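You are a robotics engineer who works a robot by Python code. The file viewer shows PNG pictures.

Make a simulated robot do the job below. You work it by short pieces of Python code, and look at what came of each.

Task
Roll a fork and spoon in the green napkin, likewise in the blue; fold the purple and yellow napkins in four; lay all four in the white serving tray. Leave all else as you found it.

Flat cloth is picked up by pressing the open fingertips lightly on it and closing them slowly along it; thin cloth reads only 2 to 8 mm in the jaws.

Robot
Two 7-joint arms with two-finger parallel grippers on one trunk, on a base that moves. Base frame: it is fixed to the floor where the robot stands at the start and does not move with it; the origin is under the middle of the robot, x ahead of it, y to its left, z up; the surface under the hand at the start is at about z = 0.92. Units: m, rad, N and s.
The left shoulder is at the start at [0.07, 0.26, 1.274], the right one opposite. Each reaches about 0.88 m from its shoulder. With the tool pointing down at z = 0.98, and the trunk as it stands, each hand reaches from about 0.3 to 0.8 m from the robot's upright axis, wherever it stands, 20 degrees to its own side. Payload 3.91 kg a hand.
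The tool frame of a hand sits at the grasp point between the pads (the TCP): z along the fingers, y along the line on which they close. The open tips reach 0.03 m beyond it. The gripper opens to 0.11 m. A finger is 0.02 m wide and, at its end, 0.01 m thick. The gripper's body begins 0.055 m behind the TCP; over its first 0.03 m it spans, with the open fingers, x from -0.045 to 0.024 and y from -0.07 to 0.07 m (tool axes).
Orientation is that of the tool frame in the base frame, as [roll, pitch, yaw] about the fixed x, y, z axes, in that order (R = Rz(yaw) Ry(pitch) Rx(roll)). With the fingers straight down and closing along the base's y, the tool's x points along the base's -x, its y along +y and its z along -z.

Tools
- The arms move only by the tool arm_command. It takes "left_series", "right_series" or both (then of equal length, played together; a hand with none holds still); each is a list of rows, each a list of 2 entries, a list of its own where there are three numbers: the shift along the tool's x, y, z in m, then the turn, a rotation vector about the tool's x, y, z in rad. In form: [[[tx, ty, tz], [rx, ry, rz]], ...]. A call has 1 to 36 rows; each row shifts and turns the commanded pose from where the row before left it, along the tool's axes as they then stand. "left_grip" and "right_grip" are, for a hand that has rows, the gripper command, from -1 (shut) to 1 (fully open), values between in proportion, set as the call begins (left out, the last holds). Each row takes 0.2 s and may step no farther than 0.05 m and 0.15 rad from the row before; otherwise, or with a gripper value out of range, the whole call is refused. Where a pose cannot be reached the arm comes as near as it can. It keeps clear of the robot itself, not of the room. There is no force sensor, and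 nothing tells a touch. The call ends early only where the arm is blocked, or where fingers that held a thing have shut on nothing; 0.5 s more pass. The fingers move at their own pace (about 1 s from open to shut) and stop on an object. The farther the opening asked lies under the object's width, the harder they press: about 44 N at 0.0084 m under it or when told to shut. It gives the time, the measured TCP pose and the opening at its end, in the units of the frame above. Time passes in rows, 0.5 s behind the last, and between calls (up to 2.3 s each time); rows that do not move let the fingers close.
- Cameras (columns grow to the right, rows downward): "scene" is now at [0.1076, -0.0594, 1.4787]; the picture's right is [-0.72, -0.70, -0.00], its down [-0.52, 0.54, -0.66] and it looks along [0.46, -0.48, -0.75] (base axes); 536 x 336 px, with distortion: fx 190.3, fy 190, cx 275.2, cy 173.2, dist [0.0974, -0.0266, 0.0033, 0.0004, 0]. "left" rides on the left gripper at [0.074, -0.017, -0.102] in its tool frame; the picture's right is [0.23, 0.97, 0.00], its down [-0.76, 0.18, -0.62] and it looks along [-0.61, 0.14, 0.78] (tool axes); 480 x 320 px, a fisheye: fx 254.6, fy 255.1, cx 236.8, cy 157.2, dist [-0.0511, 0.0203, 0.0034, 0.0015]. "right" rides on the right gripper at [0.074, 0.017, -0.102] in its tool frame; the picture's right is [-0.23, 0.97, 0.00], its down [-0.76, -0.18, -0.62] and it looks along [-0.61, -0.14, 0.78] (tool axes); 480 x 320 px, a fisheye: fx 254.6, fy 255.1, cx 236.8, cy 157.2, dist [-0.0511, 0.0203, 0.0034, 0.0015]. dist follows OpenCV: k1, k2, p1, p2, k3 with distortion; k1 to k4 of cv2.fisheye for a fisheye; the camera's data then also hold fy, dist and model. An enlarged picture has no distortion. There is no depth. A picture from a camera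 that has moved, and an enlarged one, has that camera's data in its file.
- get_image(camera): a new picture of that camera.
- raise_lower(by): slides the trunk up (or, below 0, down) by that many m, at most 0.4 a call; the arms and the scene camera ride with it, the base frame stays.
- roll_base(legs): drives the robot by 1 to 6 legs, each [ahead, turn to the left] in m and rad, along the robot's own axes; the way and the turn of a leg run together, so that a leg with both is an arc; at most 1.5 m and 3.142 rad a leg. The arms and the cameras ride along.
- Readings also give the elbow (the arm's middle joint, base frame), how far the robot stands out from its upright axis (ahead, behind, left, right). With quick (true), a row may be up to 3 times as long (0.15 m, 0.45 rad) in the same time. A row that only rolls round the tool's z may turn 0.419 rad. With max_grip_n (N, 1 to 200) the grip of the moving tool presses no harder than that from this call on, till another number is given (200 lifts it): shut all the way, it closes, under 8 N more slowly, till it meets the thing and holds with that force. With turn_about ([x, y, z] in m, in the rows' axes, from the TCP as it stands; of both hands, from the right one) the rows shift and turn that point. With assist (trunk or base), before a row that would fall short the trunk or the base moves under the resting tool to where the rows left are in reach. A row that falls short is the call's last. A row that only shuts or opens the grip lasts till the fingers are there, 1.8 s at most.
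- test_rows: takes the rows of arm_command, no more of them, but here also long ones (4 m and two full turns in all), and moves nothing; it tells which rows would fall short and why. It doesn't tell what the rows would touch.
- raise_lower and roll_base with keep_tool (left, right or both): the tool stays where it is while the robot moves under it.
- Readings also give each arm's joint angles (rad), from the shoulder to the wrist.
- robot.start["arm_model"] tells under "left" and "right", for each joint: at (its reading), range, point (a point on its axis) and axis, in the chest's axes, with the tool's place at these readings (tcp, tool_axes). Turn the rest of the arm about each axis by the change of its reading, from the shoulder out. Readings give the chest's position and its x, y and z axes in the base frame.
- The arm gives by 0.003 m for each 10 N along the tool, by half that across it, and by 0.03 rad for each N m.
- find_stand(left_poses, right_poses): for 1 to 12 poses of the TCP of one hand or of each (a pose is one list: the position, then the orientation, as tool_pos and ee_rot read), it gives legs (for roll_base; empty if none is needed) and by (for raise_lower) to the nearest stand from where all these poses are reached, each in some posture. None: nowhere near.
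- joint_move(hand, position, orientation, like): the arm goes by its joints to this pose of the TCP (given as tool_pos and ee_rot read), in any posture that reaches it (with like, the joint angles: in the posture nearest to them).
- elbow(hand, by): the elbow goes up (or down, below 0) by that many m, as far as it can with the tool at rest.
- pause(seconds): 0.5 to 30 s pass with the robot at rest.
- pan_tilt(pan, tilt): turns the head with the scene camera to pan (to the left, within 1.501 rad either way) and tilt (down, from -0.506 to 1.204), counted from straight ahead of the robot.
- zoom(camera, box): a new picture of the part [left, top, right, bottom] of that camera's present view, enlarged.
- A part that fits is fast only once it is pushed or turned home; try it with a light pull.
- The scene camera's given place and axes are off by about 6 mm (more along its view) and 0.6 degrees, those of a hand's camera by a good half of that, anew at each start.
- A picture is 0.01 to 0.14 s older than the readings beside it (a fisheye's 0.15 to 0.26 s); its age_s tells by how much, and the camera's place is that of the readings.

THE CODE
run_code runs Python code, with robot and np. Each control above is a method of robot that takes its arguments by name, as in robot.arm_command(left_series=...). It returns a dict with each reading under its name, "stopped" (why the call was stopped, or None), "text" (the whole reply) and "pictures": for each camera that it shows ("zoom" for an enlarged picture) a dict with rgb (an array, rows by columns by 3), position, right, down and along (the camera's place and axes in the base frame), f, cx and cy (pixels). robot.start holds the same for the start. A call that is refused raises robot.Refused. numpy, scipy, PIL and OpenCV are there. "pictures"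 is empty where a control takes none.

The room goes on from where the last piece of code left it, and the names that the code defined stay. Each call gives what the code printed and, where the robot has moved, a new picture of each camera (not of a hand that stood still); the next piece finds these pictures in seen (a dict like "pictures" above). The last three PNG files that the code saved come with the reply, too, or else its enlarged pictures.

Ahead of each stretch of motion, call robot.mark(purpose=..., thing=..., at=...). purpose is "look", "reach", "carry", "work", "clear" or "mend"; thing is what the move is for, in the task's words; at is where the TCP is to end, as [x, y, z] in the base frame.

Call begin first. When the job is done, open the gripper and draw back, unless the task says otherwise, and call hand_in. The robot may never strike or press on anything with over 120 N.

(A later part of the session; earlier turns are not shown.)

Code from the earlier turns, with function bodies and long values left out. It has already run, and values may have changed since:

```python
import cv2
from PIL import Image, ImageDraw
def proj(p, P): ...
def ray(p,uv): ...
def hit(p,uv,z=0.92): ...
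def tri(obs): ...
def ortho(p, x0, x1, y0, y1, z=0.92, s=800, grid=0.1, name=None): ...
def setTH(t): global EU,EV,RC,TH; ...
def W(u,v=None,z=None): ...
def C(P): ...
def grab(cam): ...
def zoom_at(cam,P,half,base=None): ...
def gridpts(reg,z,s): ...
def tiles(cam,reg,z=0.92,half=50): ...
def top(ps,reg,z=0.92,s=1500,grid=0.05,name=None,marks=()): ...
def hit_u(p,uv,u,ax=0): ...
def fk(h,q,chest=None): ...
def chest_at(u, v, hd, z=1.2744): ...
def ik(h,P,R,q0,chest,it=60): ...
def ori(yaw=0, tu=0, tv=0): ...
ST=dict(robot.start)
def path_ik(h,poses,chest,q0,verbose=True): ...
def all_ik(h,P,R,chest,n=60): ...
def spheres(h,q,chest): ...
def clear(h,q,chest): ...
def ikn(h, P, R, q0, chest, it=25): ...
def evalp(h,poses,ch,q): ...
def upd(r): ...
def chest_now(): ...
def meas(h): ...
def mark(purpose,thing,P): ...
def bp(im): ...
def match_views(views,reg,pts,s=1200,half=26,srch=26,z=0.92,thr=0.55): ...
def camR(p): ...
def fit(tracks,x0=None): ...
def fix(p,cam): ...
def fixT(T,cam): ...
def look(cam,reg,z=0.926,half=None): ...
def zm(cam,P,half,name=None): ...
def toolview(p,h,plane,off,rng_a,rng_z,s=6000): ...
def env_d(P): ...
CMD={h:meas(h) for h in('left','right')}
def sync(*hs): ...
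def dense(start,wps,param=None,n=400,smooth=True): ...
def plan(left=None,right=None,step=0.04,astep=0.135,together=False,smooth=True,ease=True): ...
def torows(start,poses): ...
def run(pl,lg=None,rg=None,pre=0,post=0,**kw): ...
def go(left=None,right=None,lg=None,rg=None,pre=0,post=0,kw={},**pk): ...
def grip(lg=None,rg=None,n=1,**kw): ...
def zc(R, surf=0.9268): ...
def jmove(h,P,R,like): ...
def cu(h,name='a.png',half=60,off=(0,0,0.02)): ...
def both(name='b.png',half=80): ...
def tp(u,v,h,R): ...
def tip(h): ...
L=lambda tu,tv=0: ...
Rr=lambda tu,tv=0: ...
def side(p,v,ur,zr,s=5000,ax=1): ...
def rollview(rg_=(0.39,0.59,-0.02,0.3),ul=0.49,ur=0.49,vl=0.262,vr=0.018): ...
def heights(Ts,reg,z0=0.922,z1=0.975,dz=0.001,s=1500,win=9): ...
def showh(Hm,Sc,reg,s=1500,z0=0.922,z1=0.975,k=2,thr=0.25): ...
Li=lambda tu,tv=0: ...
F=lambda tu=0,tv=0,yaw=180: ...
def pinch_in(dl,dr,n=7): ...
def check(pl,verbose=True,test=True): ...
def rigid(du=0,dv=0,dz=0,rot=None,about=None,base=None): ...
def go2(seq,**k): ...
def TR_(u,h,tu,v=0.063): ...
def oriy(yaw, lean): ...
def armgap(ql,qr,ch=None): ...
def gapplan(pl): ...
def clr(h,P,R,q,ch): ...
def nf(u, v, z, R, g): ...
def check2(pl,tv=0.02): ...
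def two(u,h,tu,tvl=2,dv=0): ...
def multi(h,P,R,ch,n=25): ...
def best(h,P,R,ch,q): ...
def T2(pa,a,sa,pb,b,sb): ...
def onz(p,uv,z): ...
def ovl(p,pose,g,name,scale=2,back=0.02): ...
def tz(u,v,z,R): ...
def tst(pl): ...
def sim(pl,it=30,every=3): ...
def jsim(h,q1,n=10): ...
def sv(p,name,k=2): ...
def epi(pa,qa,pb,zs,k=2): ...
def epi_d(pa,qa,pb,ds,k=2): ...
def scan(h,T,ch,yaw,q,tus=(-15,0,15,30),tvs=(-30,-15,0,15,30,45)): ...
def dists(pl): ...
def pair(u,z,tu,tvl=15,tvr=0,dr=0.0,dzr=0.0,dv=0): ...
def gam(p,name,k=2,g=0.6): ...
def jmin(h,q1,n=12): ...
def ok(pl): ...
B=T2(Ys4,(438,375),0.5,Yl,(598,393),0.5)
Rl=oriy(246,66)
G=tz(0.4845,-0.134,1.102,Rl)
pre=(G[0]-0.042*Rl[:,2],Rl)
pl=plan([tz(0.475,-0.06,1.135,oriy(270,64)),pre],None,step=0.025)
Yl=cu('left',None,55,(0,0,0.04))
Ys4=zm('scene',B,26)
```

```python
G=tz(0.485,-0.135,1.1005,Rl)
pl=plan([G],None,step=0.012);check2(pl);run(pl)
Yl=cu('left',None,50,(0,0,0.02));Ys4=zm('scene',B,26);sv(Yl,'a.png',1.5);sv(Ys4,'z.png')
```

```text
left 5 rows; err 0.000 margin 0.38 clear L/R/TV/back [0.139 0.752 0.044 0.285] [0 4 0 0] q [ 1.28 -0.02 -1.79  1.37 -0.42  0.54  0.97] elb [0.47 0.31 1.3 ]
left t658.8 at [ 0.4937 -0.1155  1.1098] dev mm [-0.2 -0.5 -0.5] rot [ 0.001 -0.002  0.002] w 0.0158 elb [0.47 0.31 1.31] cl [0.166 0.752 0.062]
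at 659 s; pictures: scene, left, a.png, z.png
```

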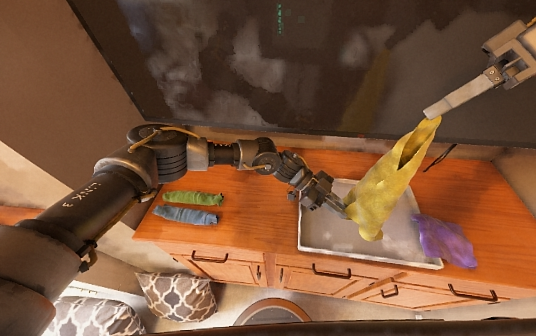

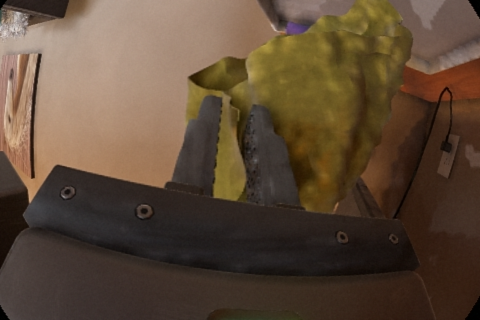

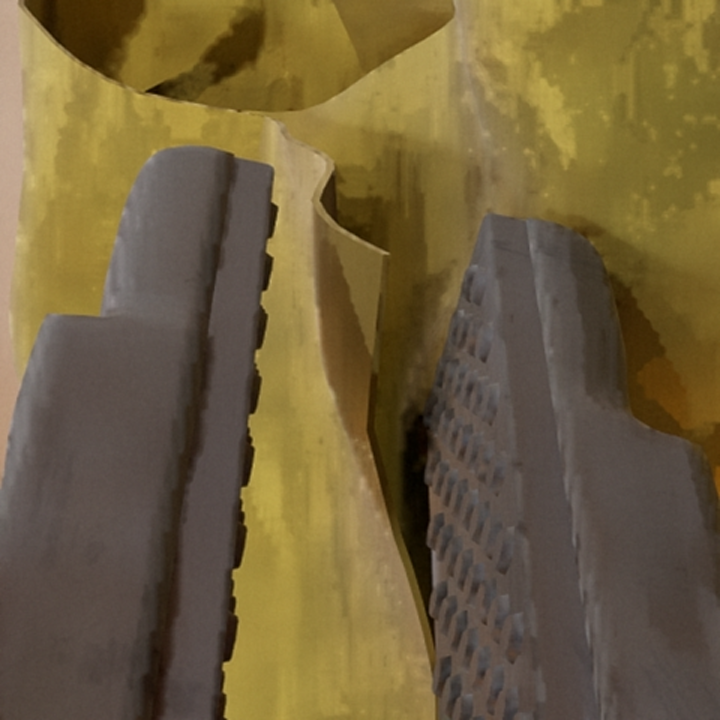

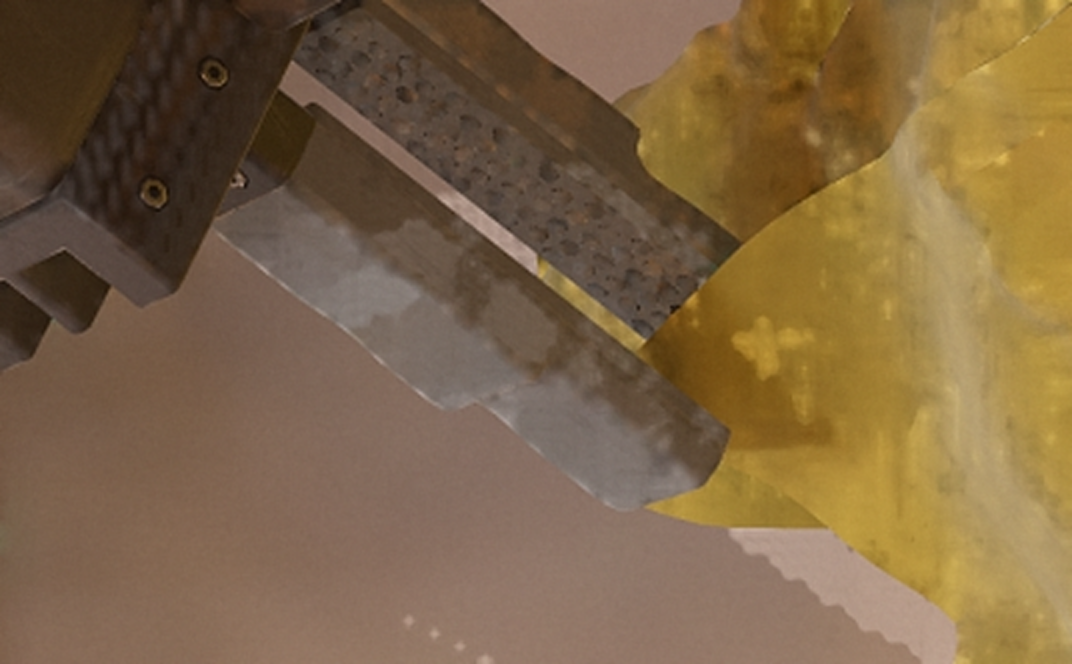

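```python
P,R=CMD['left']
run({'left':[(P+R[:,2]*0.003,R)]},lg=0,post=2,max_grip_n=20)
Yl=cu('left',None,50,(0,0,0.02));sv(Yl,'a.png',1.2)
Yt=zm('scene',tip('right')+[0,0,-0.02],30);sv(Yt,'z.png');cu('right','b.png',70)
print(tip('left'),tip('right'),np.linalg.norm(tip('left')-tip('right')))
```

```text
left t659.9 at [ 0.4925 -0.1174  1.1091] dev mm [-0.3  0.   0.1] rot [ 0.001 -0.001  0.001] w 0.0016 elb [0.47 0.31 1.3 ] cl [0.169 0.749 0.064]
[ 0.48360144 -0.13746662  1.09929631] [ 0.51946971 -0.187653    1.40893901] 0.31572742481585475
at 660 s; pictures: scene, left, a.png, z.png, b.png
```

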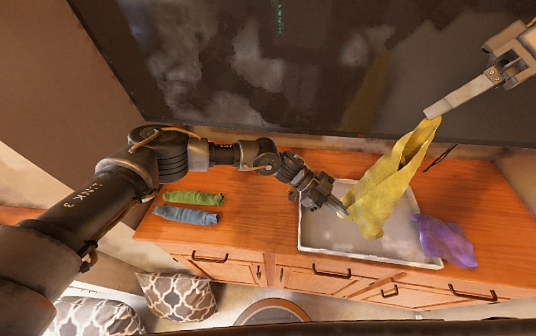

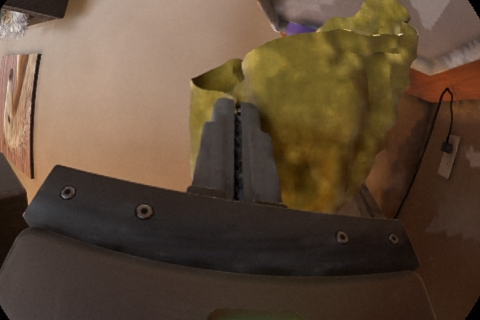

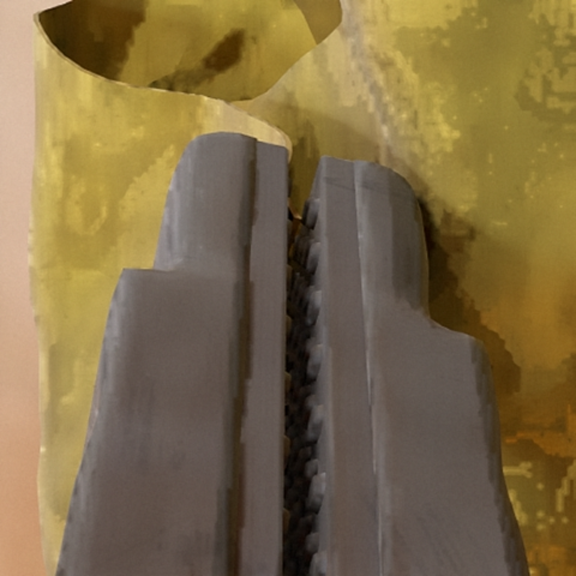

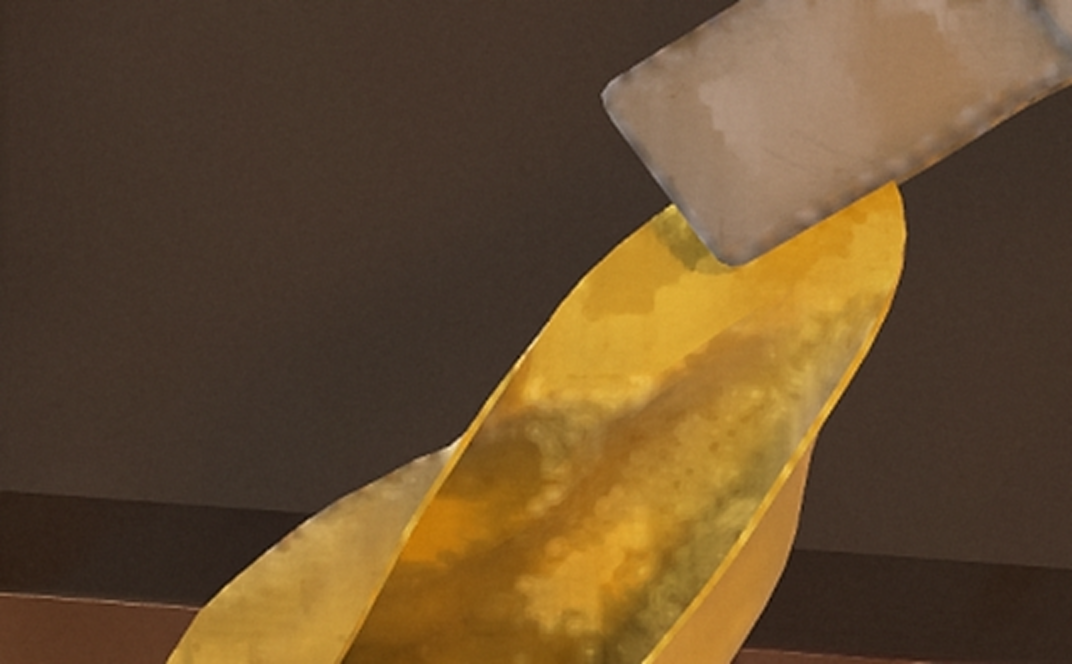

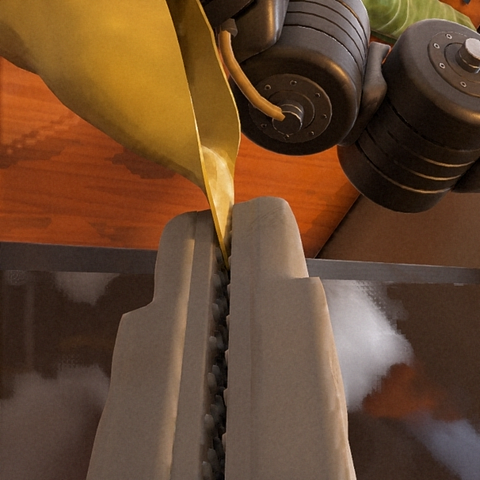

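```python
wl=[tz(0.48,-0.025,1.18,ori(258,-4,-38)),tz(0.475,0.128,1.27,ori(268,0,-6)),tz(0.47,0.258,1.30,L(0,14))]
wr=[tz(0.505,-0.155,1.41,ori(42,-3,30)),tz(0.49,-0.10,1.375,ori(47,-6,20)),tz(0.47,-0.028,1.30,ori(52,-10,10))]
pl=plan(wl,wr,step=0.026,together=True);check2(pl);gapplan(pl);dists(pl)
```

```text
left 18 rows; err 0.000 margin 0.32 clear L/R/TV/back [0.087 0.758 0.066 0.307] [8 0 0 0] q [ 2.42  0.21 -2.1   2.13 -1.14  0.56  1.59] elb [0.36 0.38 1.69]
right 18 rows; err 0.000 margin 0.08 clear L/R/TV/back [0.534 0.267 0.091 0.333] [17  0  0  0] q [ 2.23  0.47 -1.85  2.2  -0.98  0.59  2.68] elb [ 0.49 -0.32  1.62]
arm gap min 0.148 at row 15, end 0.149
[0.311 0.299 0.289 0.279 0.271 0.265 0.259 0.253 0.249 0.246 0.245 0.248
 0.254 0.259 0.265 0.272 0.281 0.286]
at 660 s; pictures: scene
```

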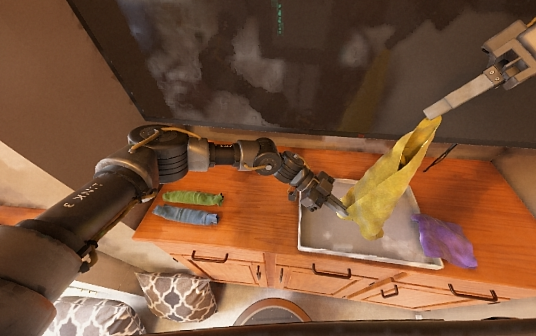

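```python
mark('work','yellow napkin',wl[-1][0]);run(pl);print(ST['right_joint angles'])
Ps=zm('scene',(0.47,0.115,1.13),115);sv(Ps,'z.png');both()
```

```text
left t664.3 at [0.4698 0.2529 1.3223] dev mm [-0.2  0.7 -1. ] rot [-0.001  0.002  0.   ] w 0.0018 elb [0.36 0.39 1.67] cl [0.094 1.007 0.134]
right t664.3 at [ 0.4722 -0.0304  1.3227] dev mm [-2.   1.7 -0.6] rot [-0.    -0.001  0.   ] w 0.0016 elb [ 0.51 -0.32  1.59] cl [0.532 0.466 0.092]
[2.098, 0.487, -1.648, 2.197, -1.169, 0.574, 2.677]
at 665 s; pictures: scene, right, left, z.png, b.png
```

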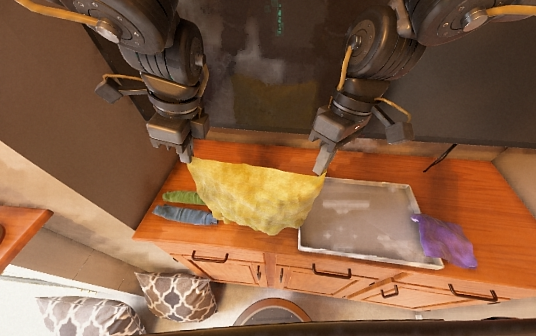

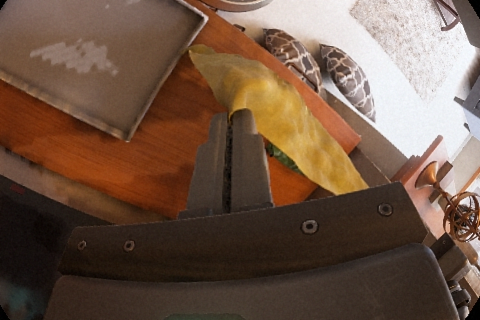

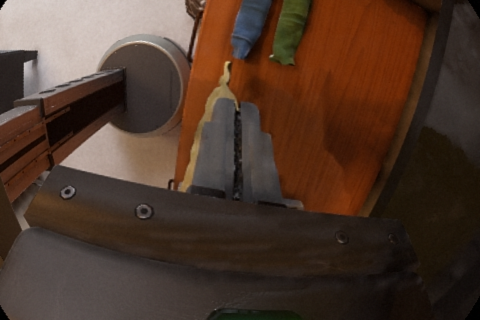

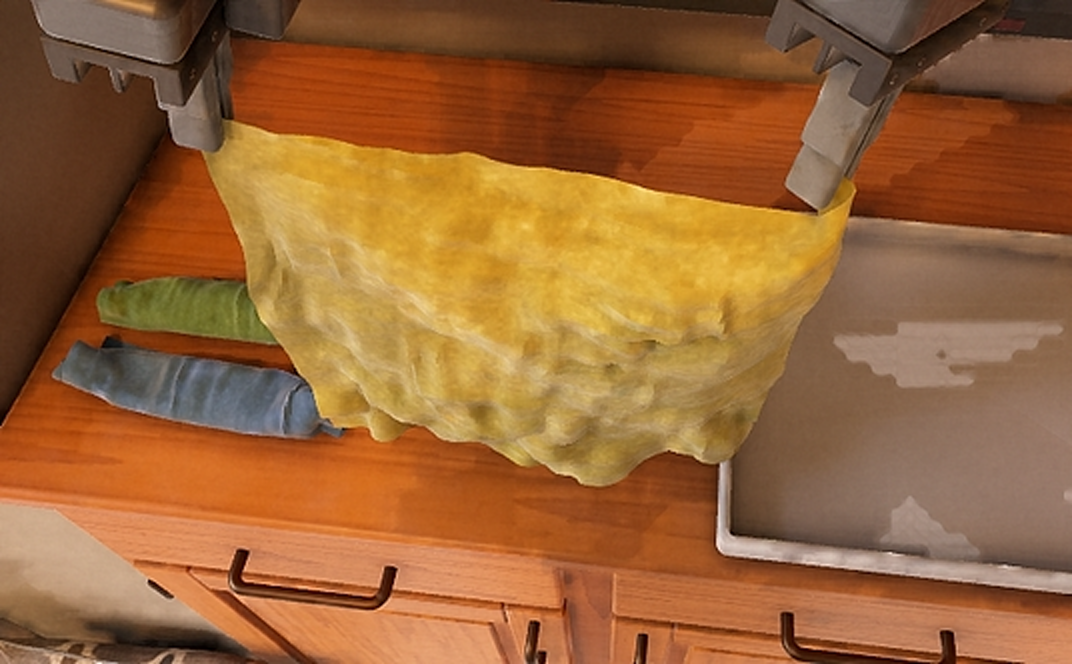

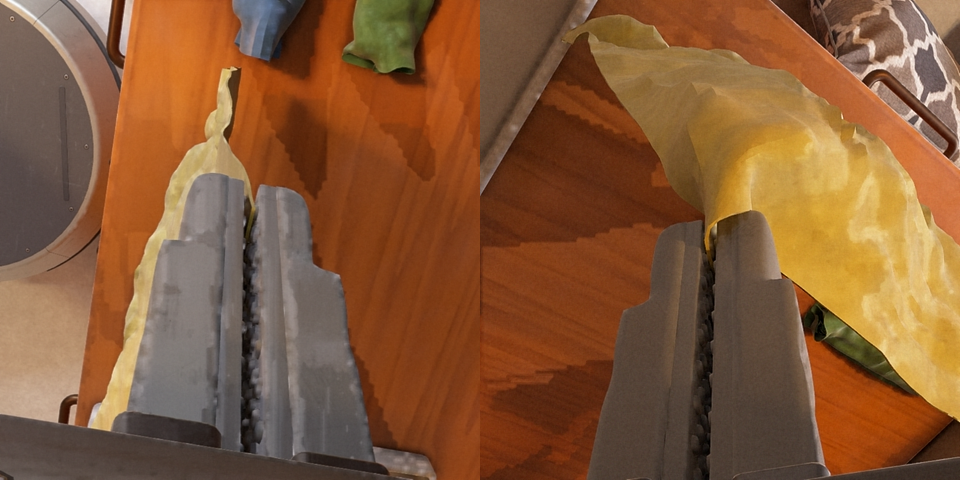

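```python
Sa=zm('scene',(0.465,0.26,0.99),24);Sb=zm('scene',(0.47,-0.02,0.98),24)
La=zm('left',(0.465,0.26,0.99),30);Rb=zm('right',(0.47,-0.02,0.98),30)
Image.fromarray(np.hstack([Sa['rgb'],Sb['rgb']])).save('z.png');Image.fromarray(np.hstack([La['rgb'],Rb['rgb']])).save('a.png')
Rc=zm('right',(0.47,-0.02,1.2),65);sv(Rc,'b.png')
```

```text
at 666 s; pictures: z.png, a.png, b.png
```

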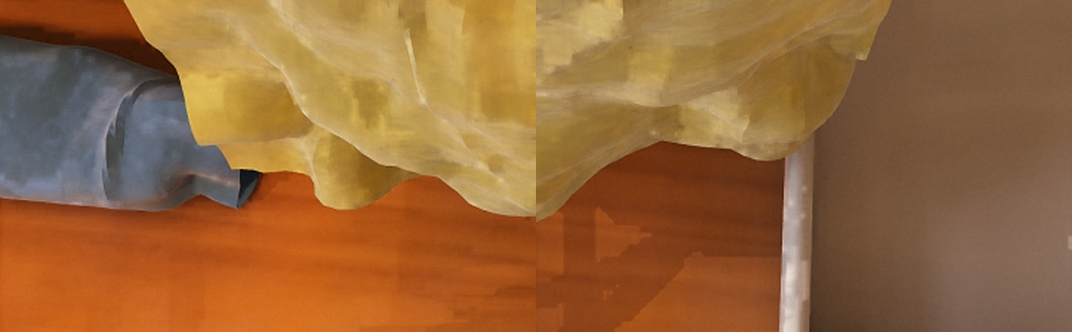

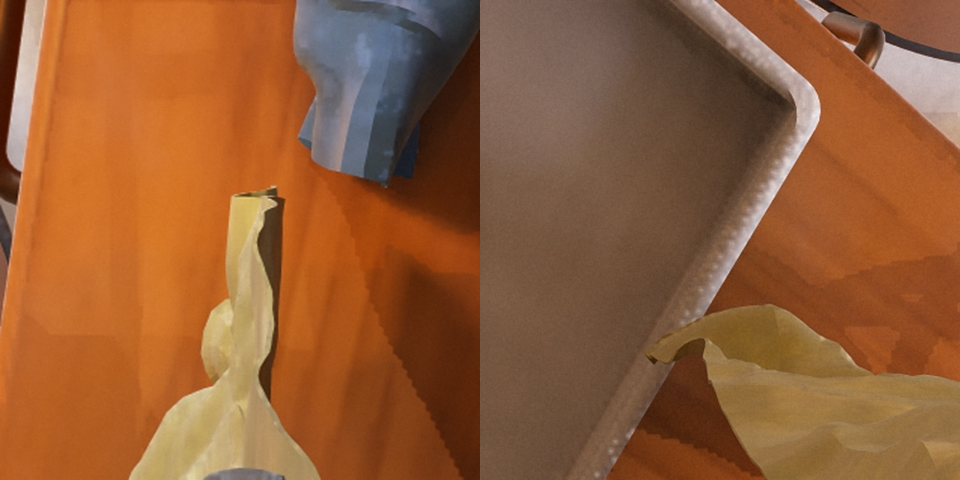

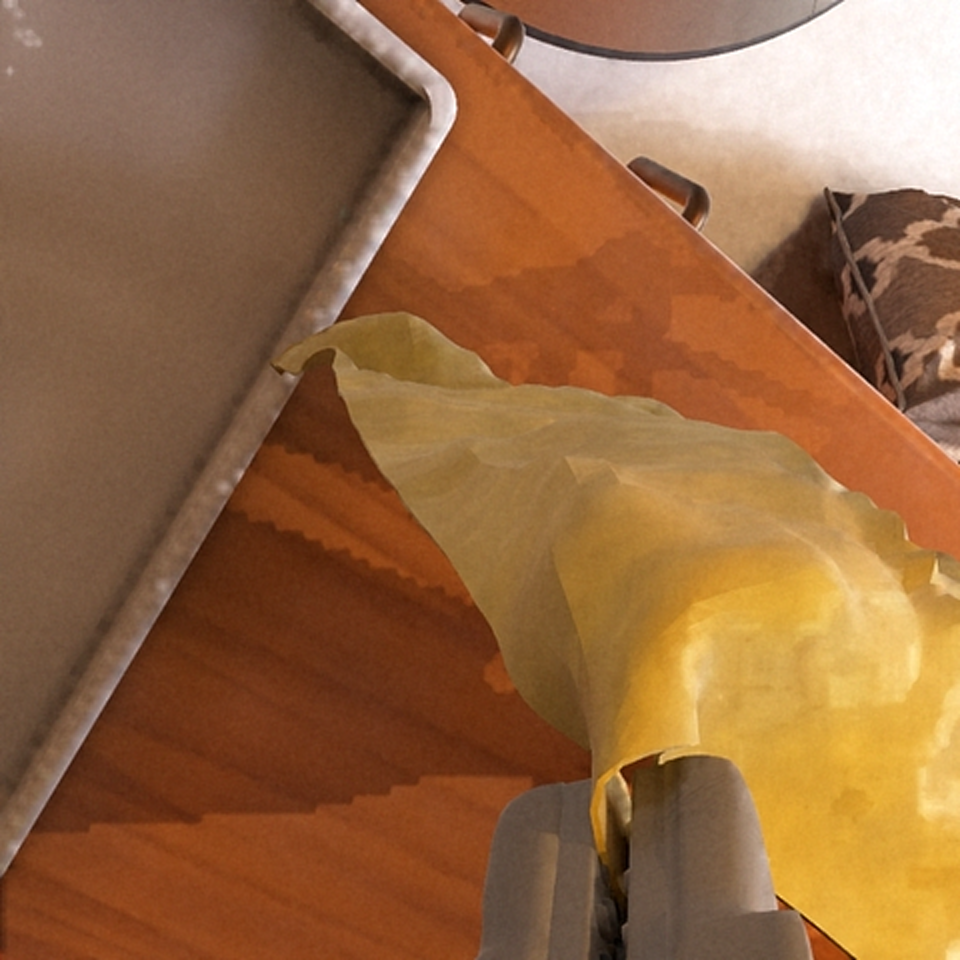

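```python
Cc=T2(Sa,(232,168),1,La,(275,187),1);Dd=T2(Sb,(868-536,58),1,Rb,(648-480,358),1)
print(np.linalg.norm(Cc-Dd),tip('left'),tip('right'))
VL,VR=0.264,-0.030
def pair(u,z,tu,tvl=15,tvr=0,dr=0.0,dzr=0.0,dv=0,yw=55,tur=None): return tz(u,VL+dv,z,L(tu,tvl)),tz(u+dr,VR+dv,z+dzr,ori(yw,tu if tur is None else tur,tvr))
seq=[pair(0.385,1.29,-12,18,-2,-0.008,yw=55),pair(0.365,1.215,-15,20,-8,-0.008,yw=58),pair(0.44,1.20,-8,16,-5,-0.003,yw=56)]
pl=plan([s[0] for s in seq],[s[1] for s in seq],step=0.02,together=True);check2(pl);gapplan(pl);dists(pl)
```

```text
[0.4714 0.2746 0.968 ] [array([ 1. , -0.7]), array([-0.8, -1.3])]
[ 0.4965 -0.0354  1.0073] [array([-2.6, -2.8]), array([-1.4, -4.4])]
0.3134673973288308 [0.46975695 0.25864794 1.29900514] [ 0.46805416 -0.02630165  1.29942481]
left 14 rows; err 0.000 margin 0.16 clear L/R/TV/back [0.101 0.996 0.141 0.383] [0 8 0 0] q [ 2.19  0.15 -2.18  2.18 -1.1   0.43  1.68] elb [0.42 0.37 1.62]
right 14 rows; err 0.005 margin 0.01 clear L/R/TV/back [0.503 0.468 0.087 0.329] [ 8  0 13 13] q [ 2.14  0.18 -2.02  2.27 -0.96  0.4   2.78] elb [ 0.51 -0.21  1.61]
arm gap min 0.081 at row 8, end 0.098
[0.287 0.288 0.29  0.292 0.294 0.294 0.294 0.294 0.294 0.294 0.293 0.294
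 0.294 0.294]
at 666 s; pictures: scene
```

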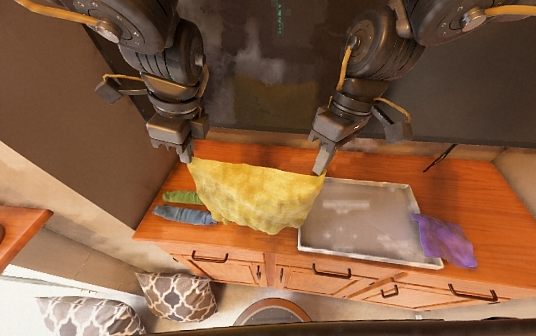

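```python
seq=[pair(0.385,1.29,-12,18,-2,-0.008,-0.004,yw=62),pair(0.365,1.22,-15,20,-8,-0.008,-0.012,yw=68),pair(0.44,1.205,-8,16,-5,-0.003,-0.012,yw=62)]
pl=plan([s[0] for s in seq],[s[1] for s in seq],step=0.02,together=True);check2(pl)
mark('work','yellow napkin',seq[-1][0][0]);run(pl)
Ps=zm('scene',(0.43,0.115,1.0),95);sv(Ps,'z.png')
```

```text
left 14 rows; err 0.000 margin 0.16 clear L/R/TV/back [0.101 0.996 0.141 0.383] [0 8 0 0] q [ 2.2   0.15 -2.18  2.18 -1.1   0.44  1.68] elb [0.41 0.37 1.62]
right 14 rows; err 0.000 margin 0.10 clear L/R/TV/back [0.503 0.468 0.083 0.325] [ 9  0 13 13] q [ 2.12  0.18 -2.01  2.27 -0.97  0.38  2.67] elb [ 0.52 -0.21  1.6 ]
left t669.2 at [0.4431 0.2581 1.2269] dev mm [-0.2  0.7 -0.9] rot [-0.002 -0.002 -0.002] w 0.0018 elb [0.42 0.38 1.61] cl [0.093 1.005 0.152]
right t669.2 at [ 0.4386 -0.0262  1.2164] dev mm [-1.7  1.7 -0.3] rot [-0.     0.005  0.001] w 0.0016 elb [ 0.54 -0.22  1.55] cl [0.508 0.566 0.059]
at 669 s; pictures: scene, right, left, z.png
```

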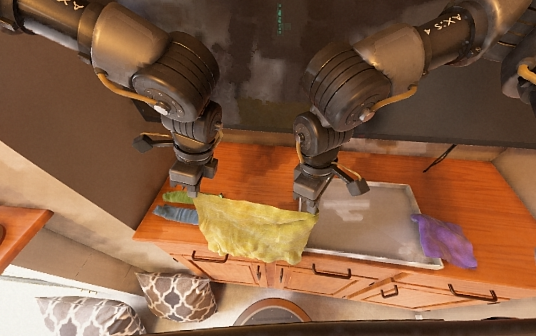

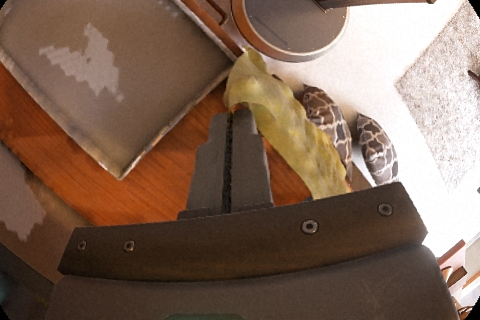

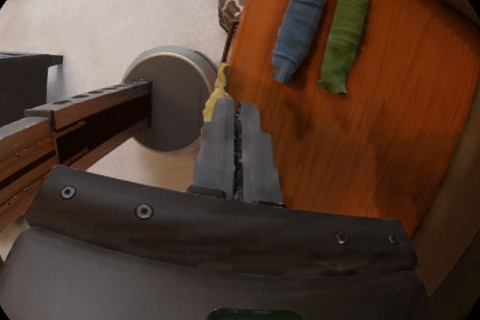

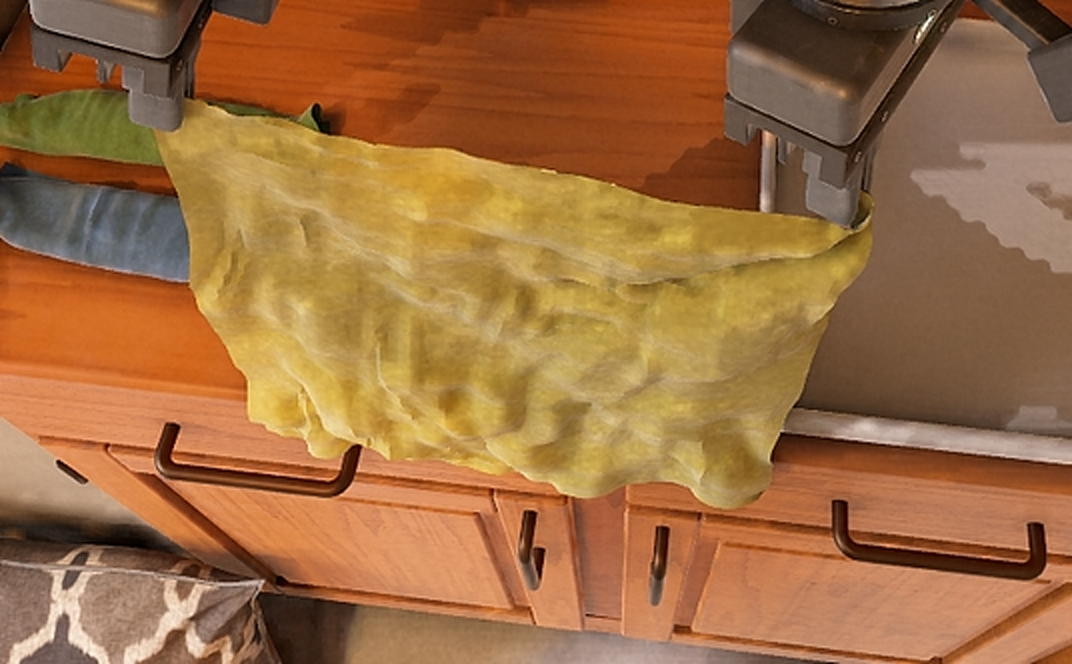

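```python
Sb=zm('scene',(0.40,-0.02,0.93),24);sv(Sb,'z.png');Rb=zm('right',(0.41,-0.02,0.93),28);sv(Rb,'a.png',1.6)
Sa=zm('scene',(0.40,0.26,0.90),24);La=zm('left',(0.40,0.26,0.90),28)
Image.fromarray(np.hstack([cv2.resize(Sa['rgb'],(775,480)),La['rgb']])).save('b.png')
```

```text
at 670 s; pictures: z.png, a.png, b.png
```

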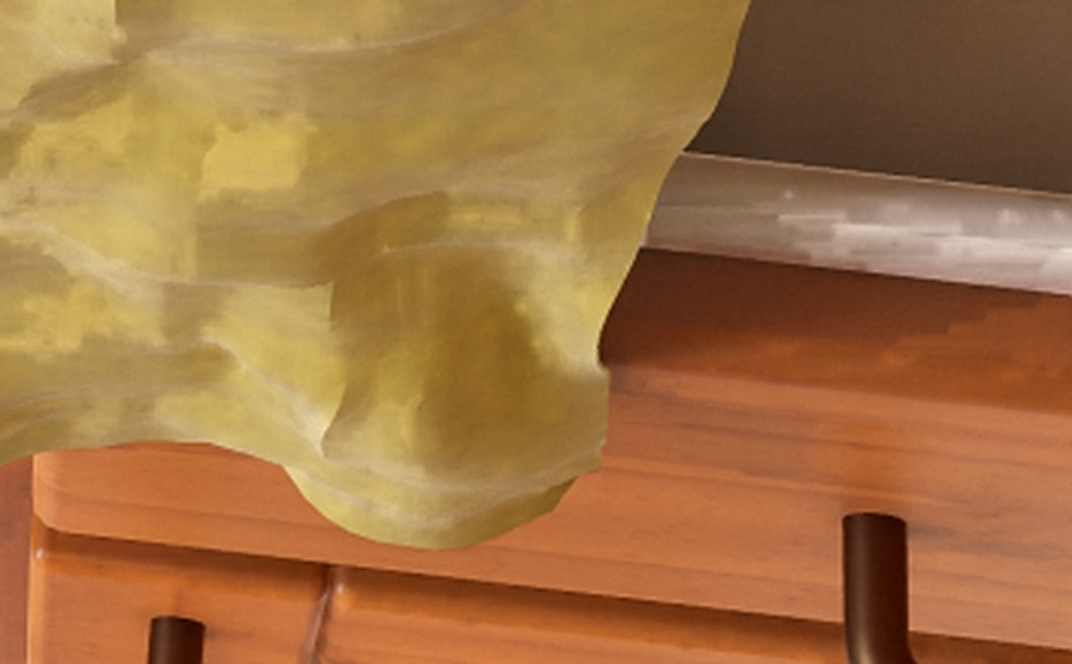

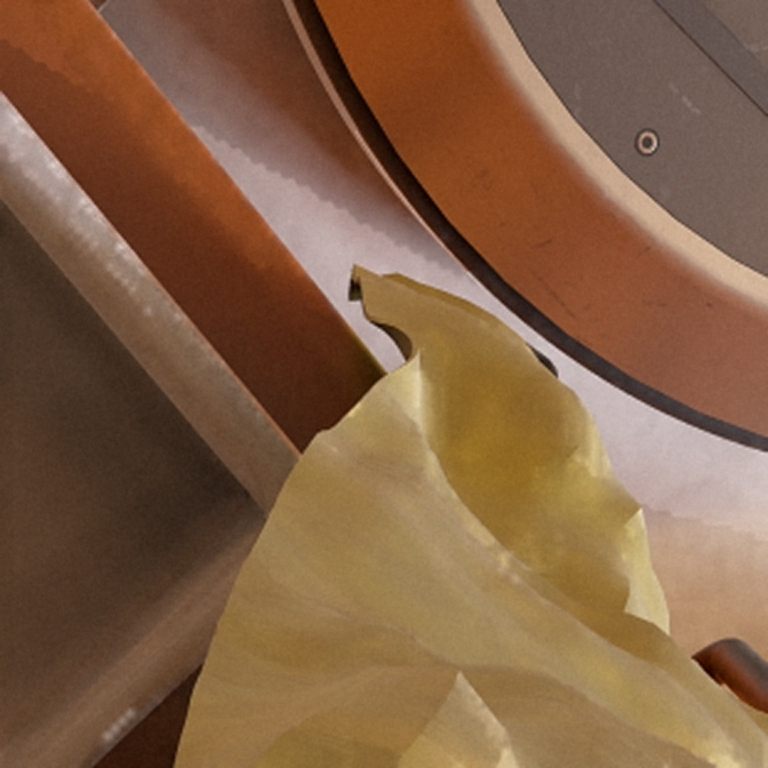

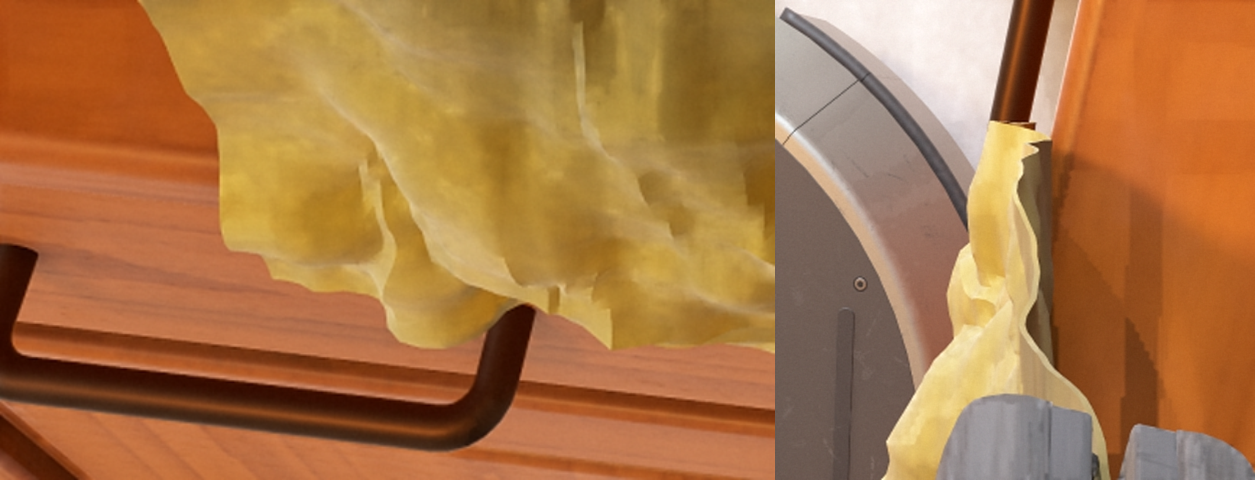

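```python
seq=[pair(0.51,1.195,4,14,-1,-0.003,-0.012,yw=58),pair(0.565,1.168,14,13,4,-0.003,-0.012,yw=58)]
pl=plan([s[0] for s in seq],[s[1] for s in seq],step=0.02,together=True);check2(pl)
run(pl)
Ps=zm('scene',(0.46,0.115,0.98),85);sv(Ps,'z.png')
top(look('scene',(0.38,0.62,-0.08,0.34)),(0.38,0.62,-0.08,0.34),z=0.928,s=2400,name='b.png');
Rb=zm('right',(0.47,-0.01,0.95),60);sv(Rb,'a.png',1.6)
```

```text
left 8 rows; err 0.000 margin 0.31 clear L/R/TV/back [0.097 1.004 0.063 0.305] [7 0 7 7] q [ 2.07  0.16 -2.21  2.   -1.12 -0.    1.57] elb [0.44 0.38 1.58]
right 8 rows; err 0.000 margin 0.26 clear L/R/TV/back [0.512 0.545 0.063 0.305] [0 7 7 7] q [ 2.    0.27 -2.1   2.18 -1.05 -0.13  2.54] elb [ 0.54 -0.25  1.56]
left t672.5 at [0.5591 0.2587 1.1897] dev mm [-0.2  0.1 -1. ] rot [ 0.    -0.001 -0.003] w 0.0018 elb [0.44 0.38 1.58] cl [0.094 1.014 0.064]
right t672.5 at [ 0.5546 -0.0294  1.1781] dev mm [-1.6  2.2 -1.1] rot [-0.005  0.     0.002] w 0.0016 elb [ 0.55 -0.25  1.53] cl [0.525 0.538 0.055]
at 672 s; pictures: scene, right, left, z.png, b.png, a.png
```

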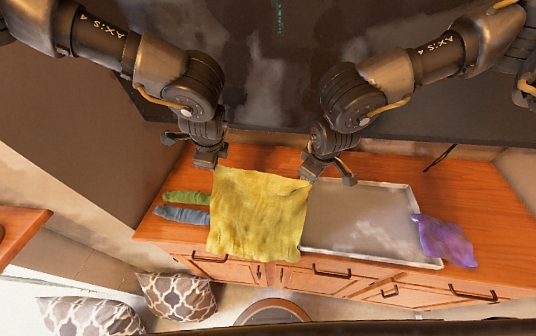

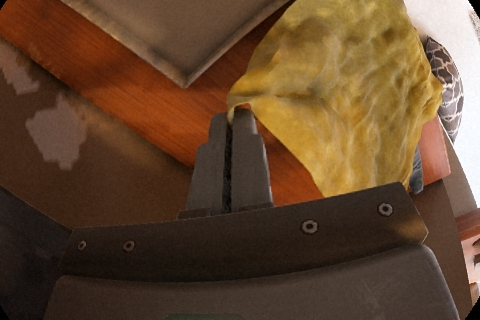

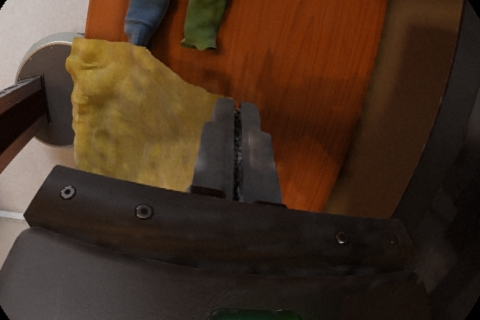

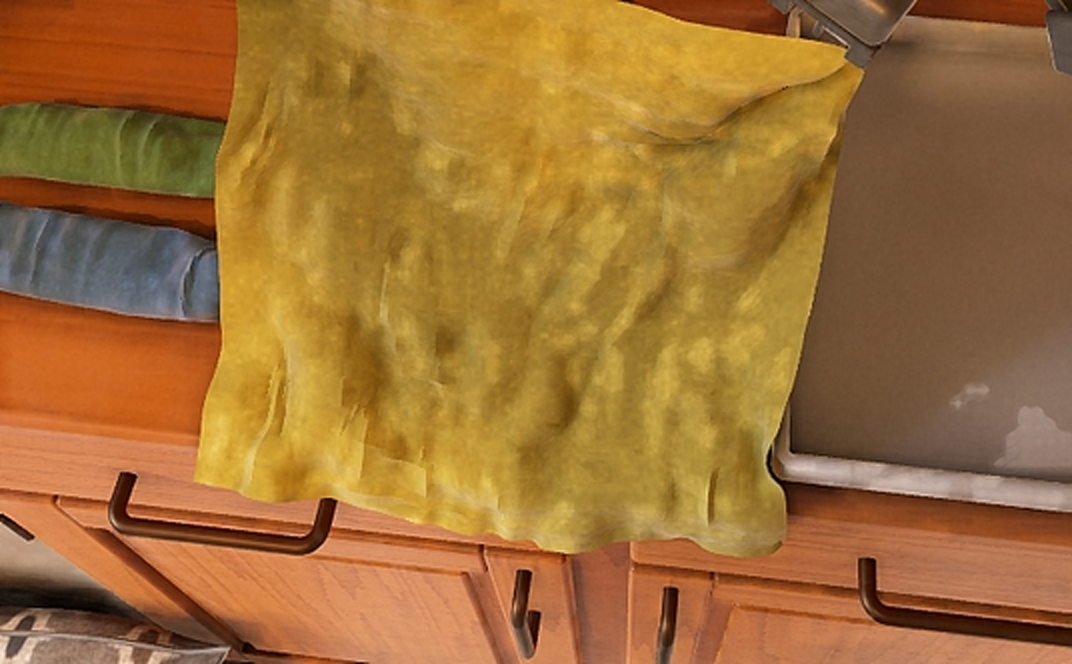

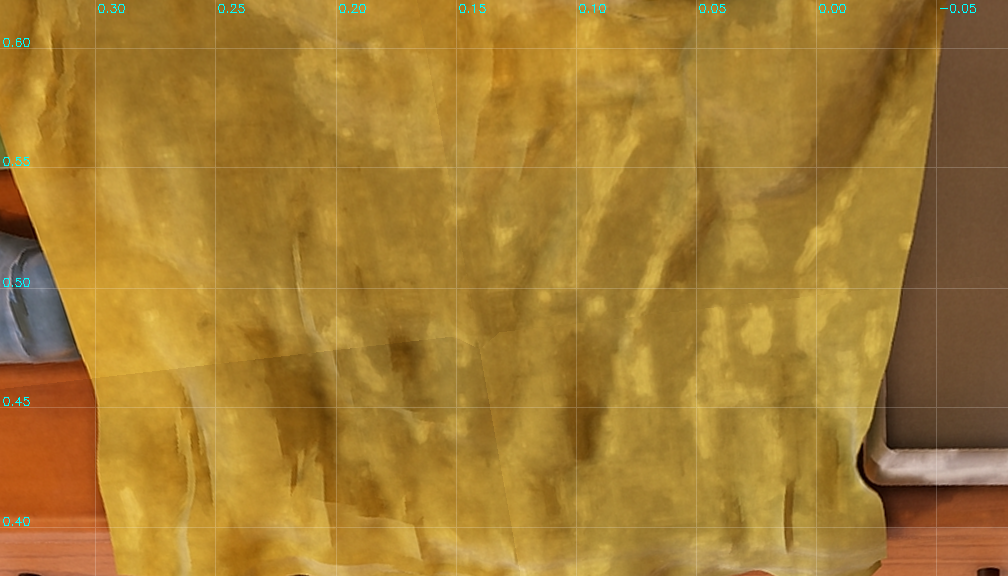

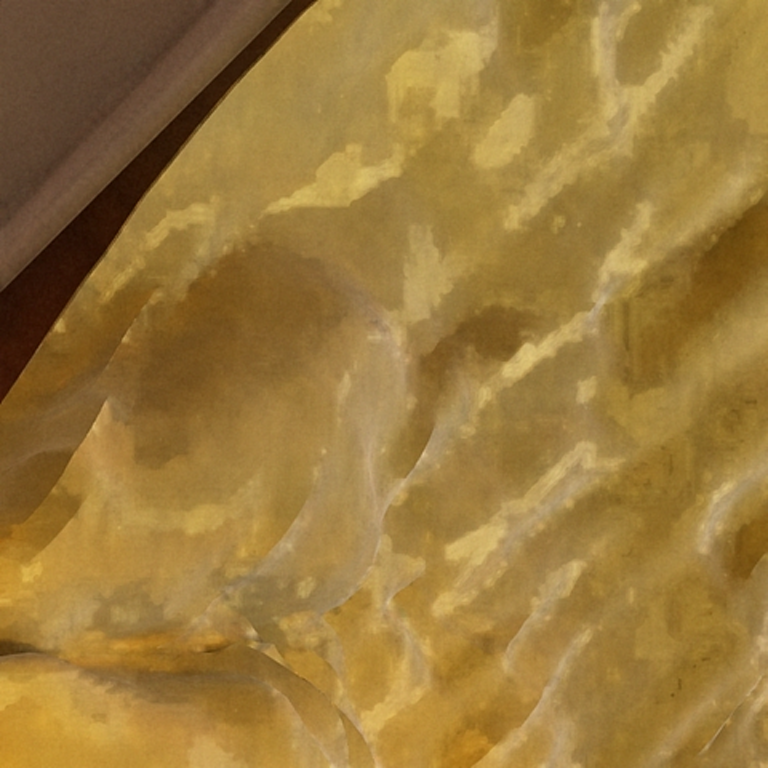

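```python
seq=[pair(0.585,1.115,19,13,6,-0.003,-0.008,yw=58,dv=0.003),pair(0.60,1.06,24,13,8,-0.004,-0.003,yw=58,dv=0.005)]
pl=plan([s[0] for s in seq],[s[1] for s in seq],step=0.02,together=True);check2(pl)
run(pl)
Ps=zm('scene',(0.49,0.115,0.96),75);sv(Ps,'z.png')
top(look('scene',(0.35,0.62,-0.08,0.34)),(0.35,0.62,-0.08,0.34),z=0.928,s=2400,name='b.png');
Rb=zm('right',(0.50,-0.01,0.95),80);sv(Rb,'a.png',1.6)
```

```text
left 7 rows; err 0.000 margin 0.33 clear L/R/TV/back [0.088 1.015 0.051 0.288] [6 0 3 6] q [ 1.76  0.17 -2.23  1.88 -1.13 -0.43  1.53] elb [0.47 0.39 1.47]
right 7 rows; err 0.000 margin 0.34 clear L/R/TV/back [0.528 0.537 0.037 0.279] [1 0 6 6] q [ 1.7   0.29 -2.13  2.07 -1.04 -0.57  2.42] elb [ 0.56 -0.25  1.44]
left t674.3 at [0.5895 0.2633 1.0802] dev mm [-0.8 -0.5 -1.1] rot [-0.005  0.003  0.002] w 0.0018 elb [0.47 0.39 1.46] cl [0.085 1.023 0.066]
right t674.3 at [ 0.5835 -0.0266  1.077 ] dev mm [-2.8  1.7 -1.7] rot [ 0.002  0.002 -0.   ] w 0.0016 elb [ 0.56 -0.25  1.44] cl [0.527 0.542 0.037]
at 674 s; pictures: scene, right, left, z.png, b.png, a.png
```

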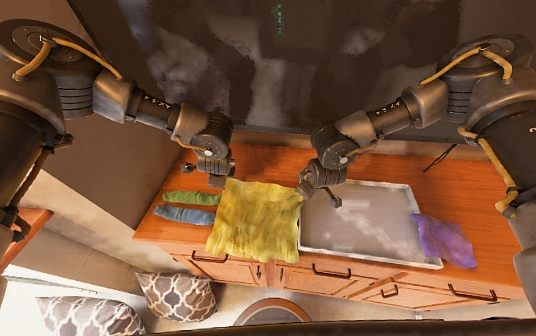

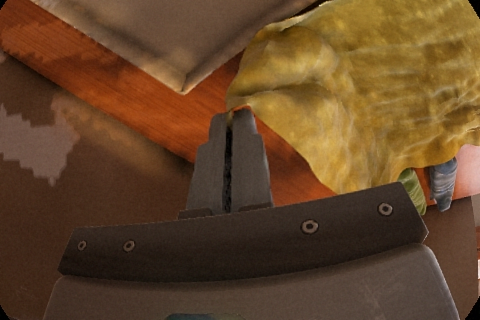

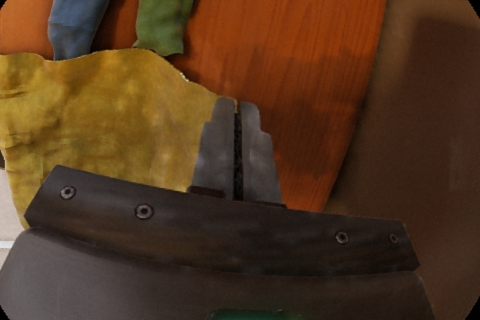

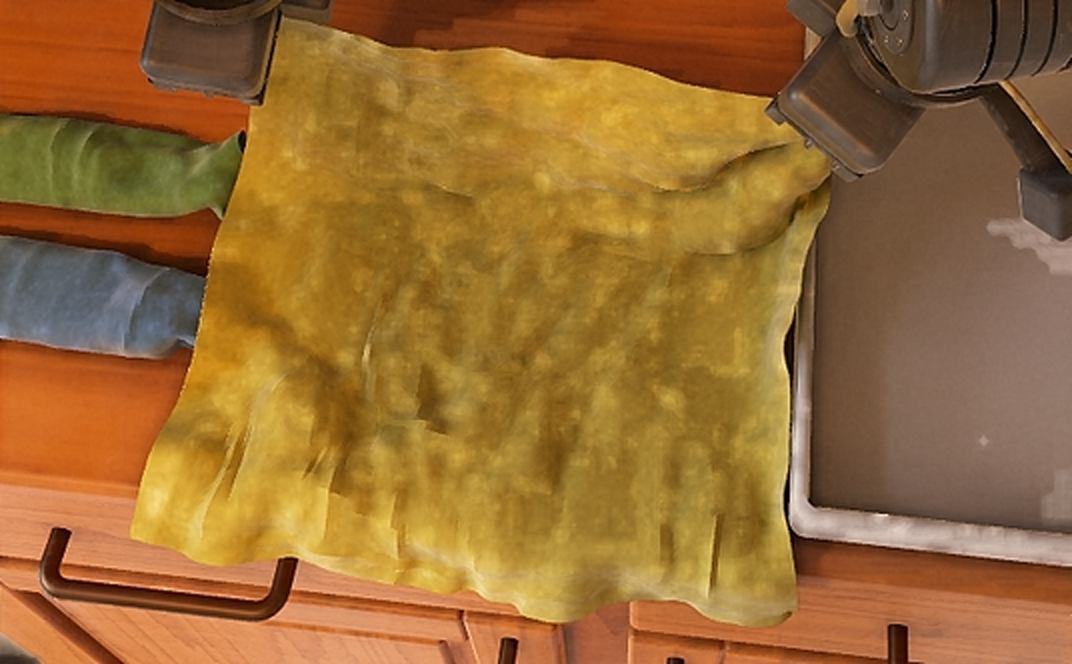

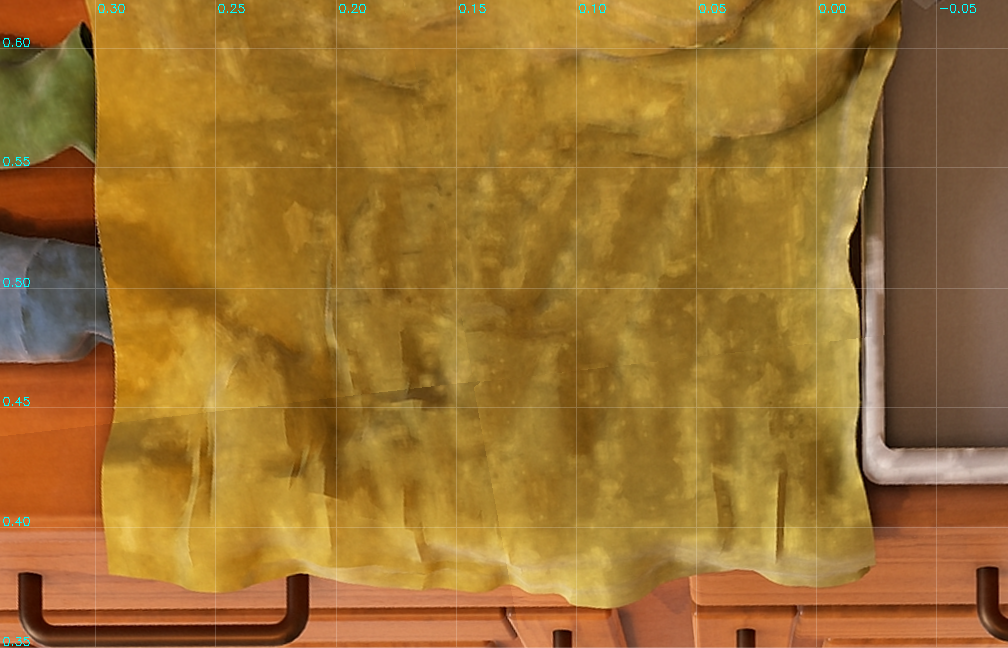

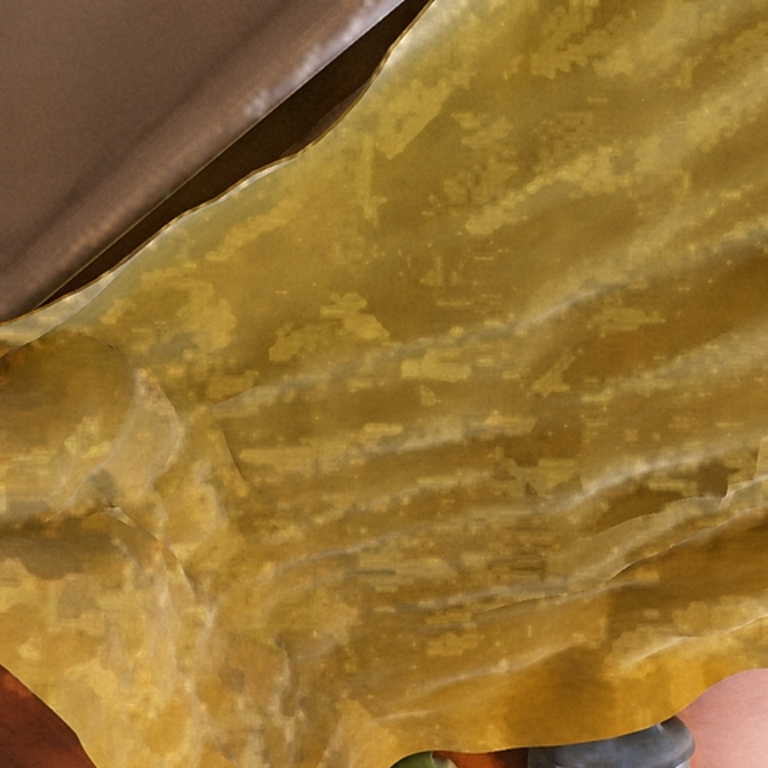

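```python
for tul,tur,yw in [(8,0,62),(0,-5,60),(12,4,68)]:
    wl=[tz(0.535,0.276,1.038,L(20,15)),tz(0.455,0.283,0.992,L((20+tul)/2,16)),tz(0.398,0.284,0.952,L(tul,16))]
    wr=[tz(0.53,-0.018,1.038,ori(60,18,9)),tz(0.447,-0.011,0.995,ori(yw,(18+tur)/2,11)),tz(0.39,-0.009,0.956,ori(yw,tur,12))]
    pl=plan(wl,wr,step=0.018,together=True);print(tul,tur,yw);check(pl,test=False);gapplan(pl)
dists(pl)
```

```text
8 0 62
left 14 rows; err 0.000 margin 0.20 clear L/R/TV/back [0.086 1.007 0.072 0.295] [ 0 13  0  0] q [ 1.48  0.09 -2.36  2.16 -1.26 -0.54  1.96] elb [0.47 0.36 1.36]
right 14 rows; err 0.000 margin 0.27 clear L/R/TV/back [0.523 0.541 0.035 0.277] [8 0 5 5] q [ 1.34  0.24 -2.1   2.22 -1.   -0.62  2.46] elb [ 0.55 -0.23  1.32]
arm gap min 0.127 at row 9, end 0.134
0 -5 60
left 14 rows; err 0.000 margin 0.24 clear L/R/TV/back [0.086 1.012 0.072 0.295] [0 9 0 0] q [ 1.5   0.14 -2.31  2.08 -1.22 -0.36  1.79] elb [0.47 0.38 1.37]
right 14 rows; err 0.000 margin 0.28 clear L/R/TV/back [0.522 0.541 0.035 0.277] [ 8 13  5  5] q [ 1.34  0.29 -2.06  2.17 -0.96 -0.49  2.41] elb [ 0.55 -0.25  1.32]
arm gap min 0.131 at row 4, end 0.147
12 4 68
left 14 rows; err 0.000 margin 0.16 clear L/R/TV/back [0.086 1.002 0.072 0.295] [ 0 13  0  0] q [ 1.47  0.05 -2.4   2.2  -1.3  -0.63  2.06] elb [0.48 0.35 1.36]
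right 14 rows; err 0.000 margin 0.25 clear L/R/TV/back [0.525 0.541 0.035 0.277] [4 0 5 5] q [ 1.35  0.19 -2.14  2.24 -1.03 -0.71  2.45] elb [ 0.55 -0.21  1.32]
arm gap min 0.120 at row 10, end 0.122
[0.294 0.294 0.294 0.294 0.294 0.294 0.294 0.294 0.294 0.294 0.294 0.293
 0.293 0.293]
at 674 s; pictures: scene
```

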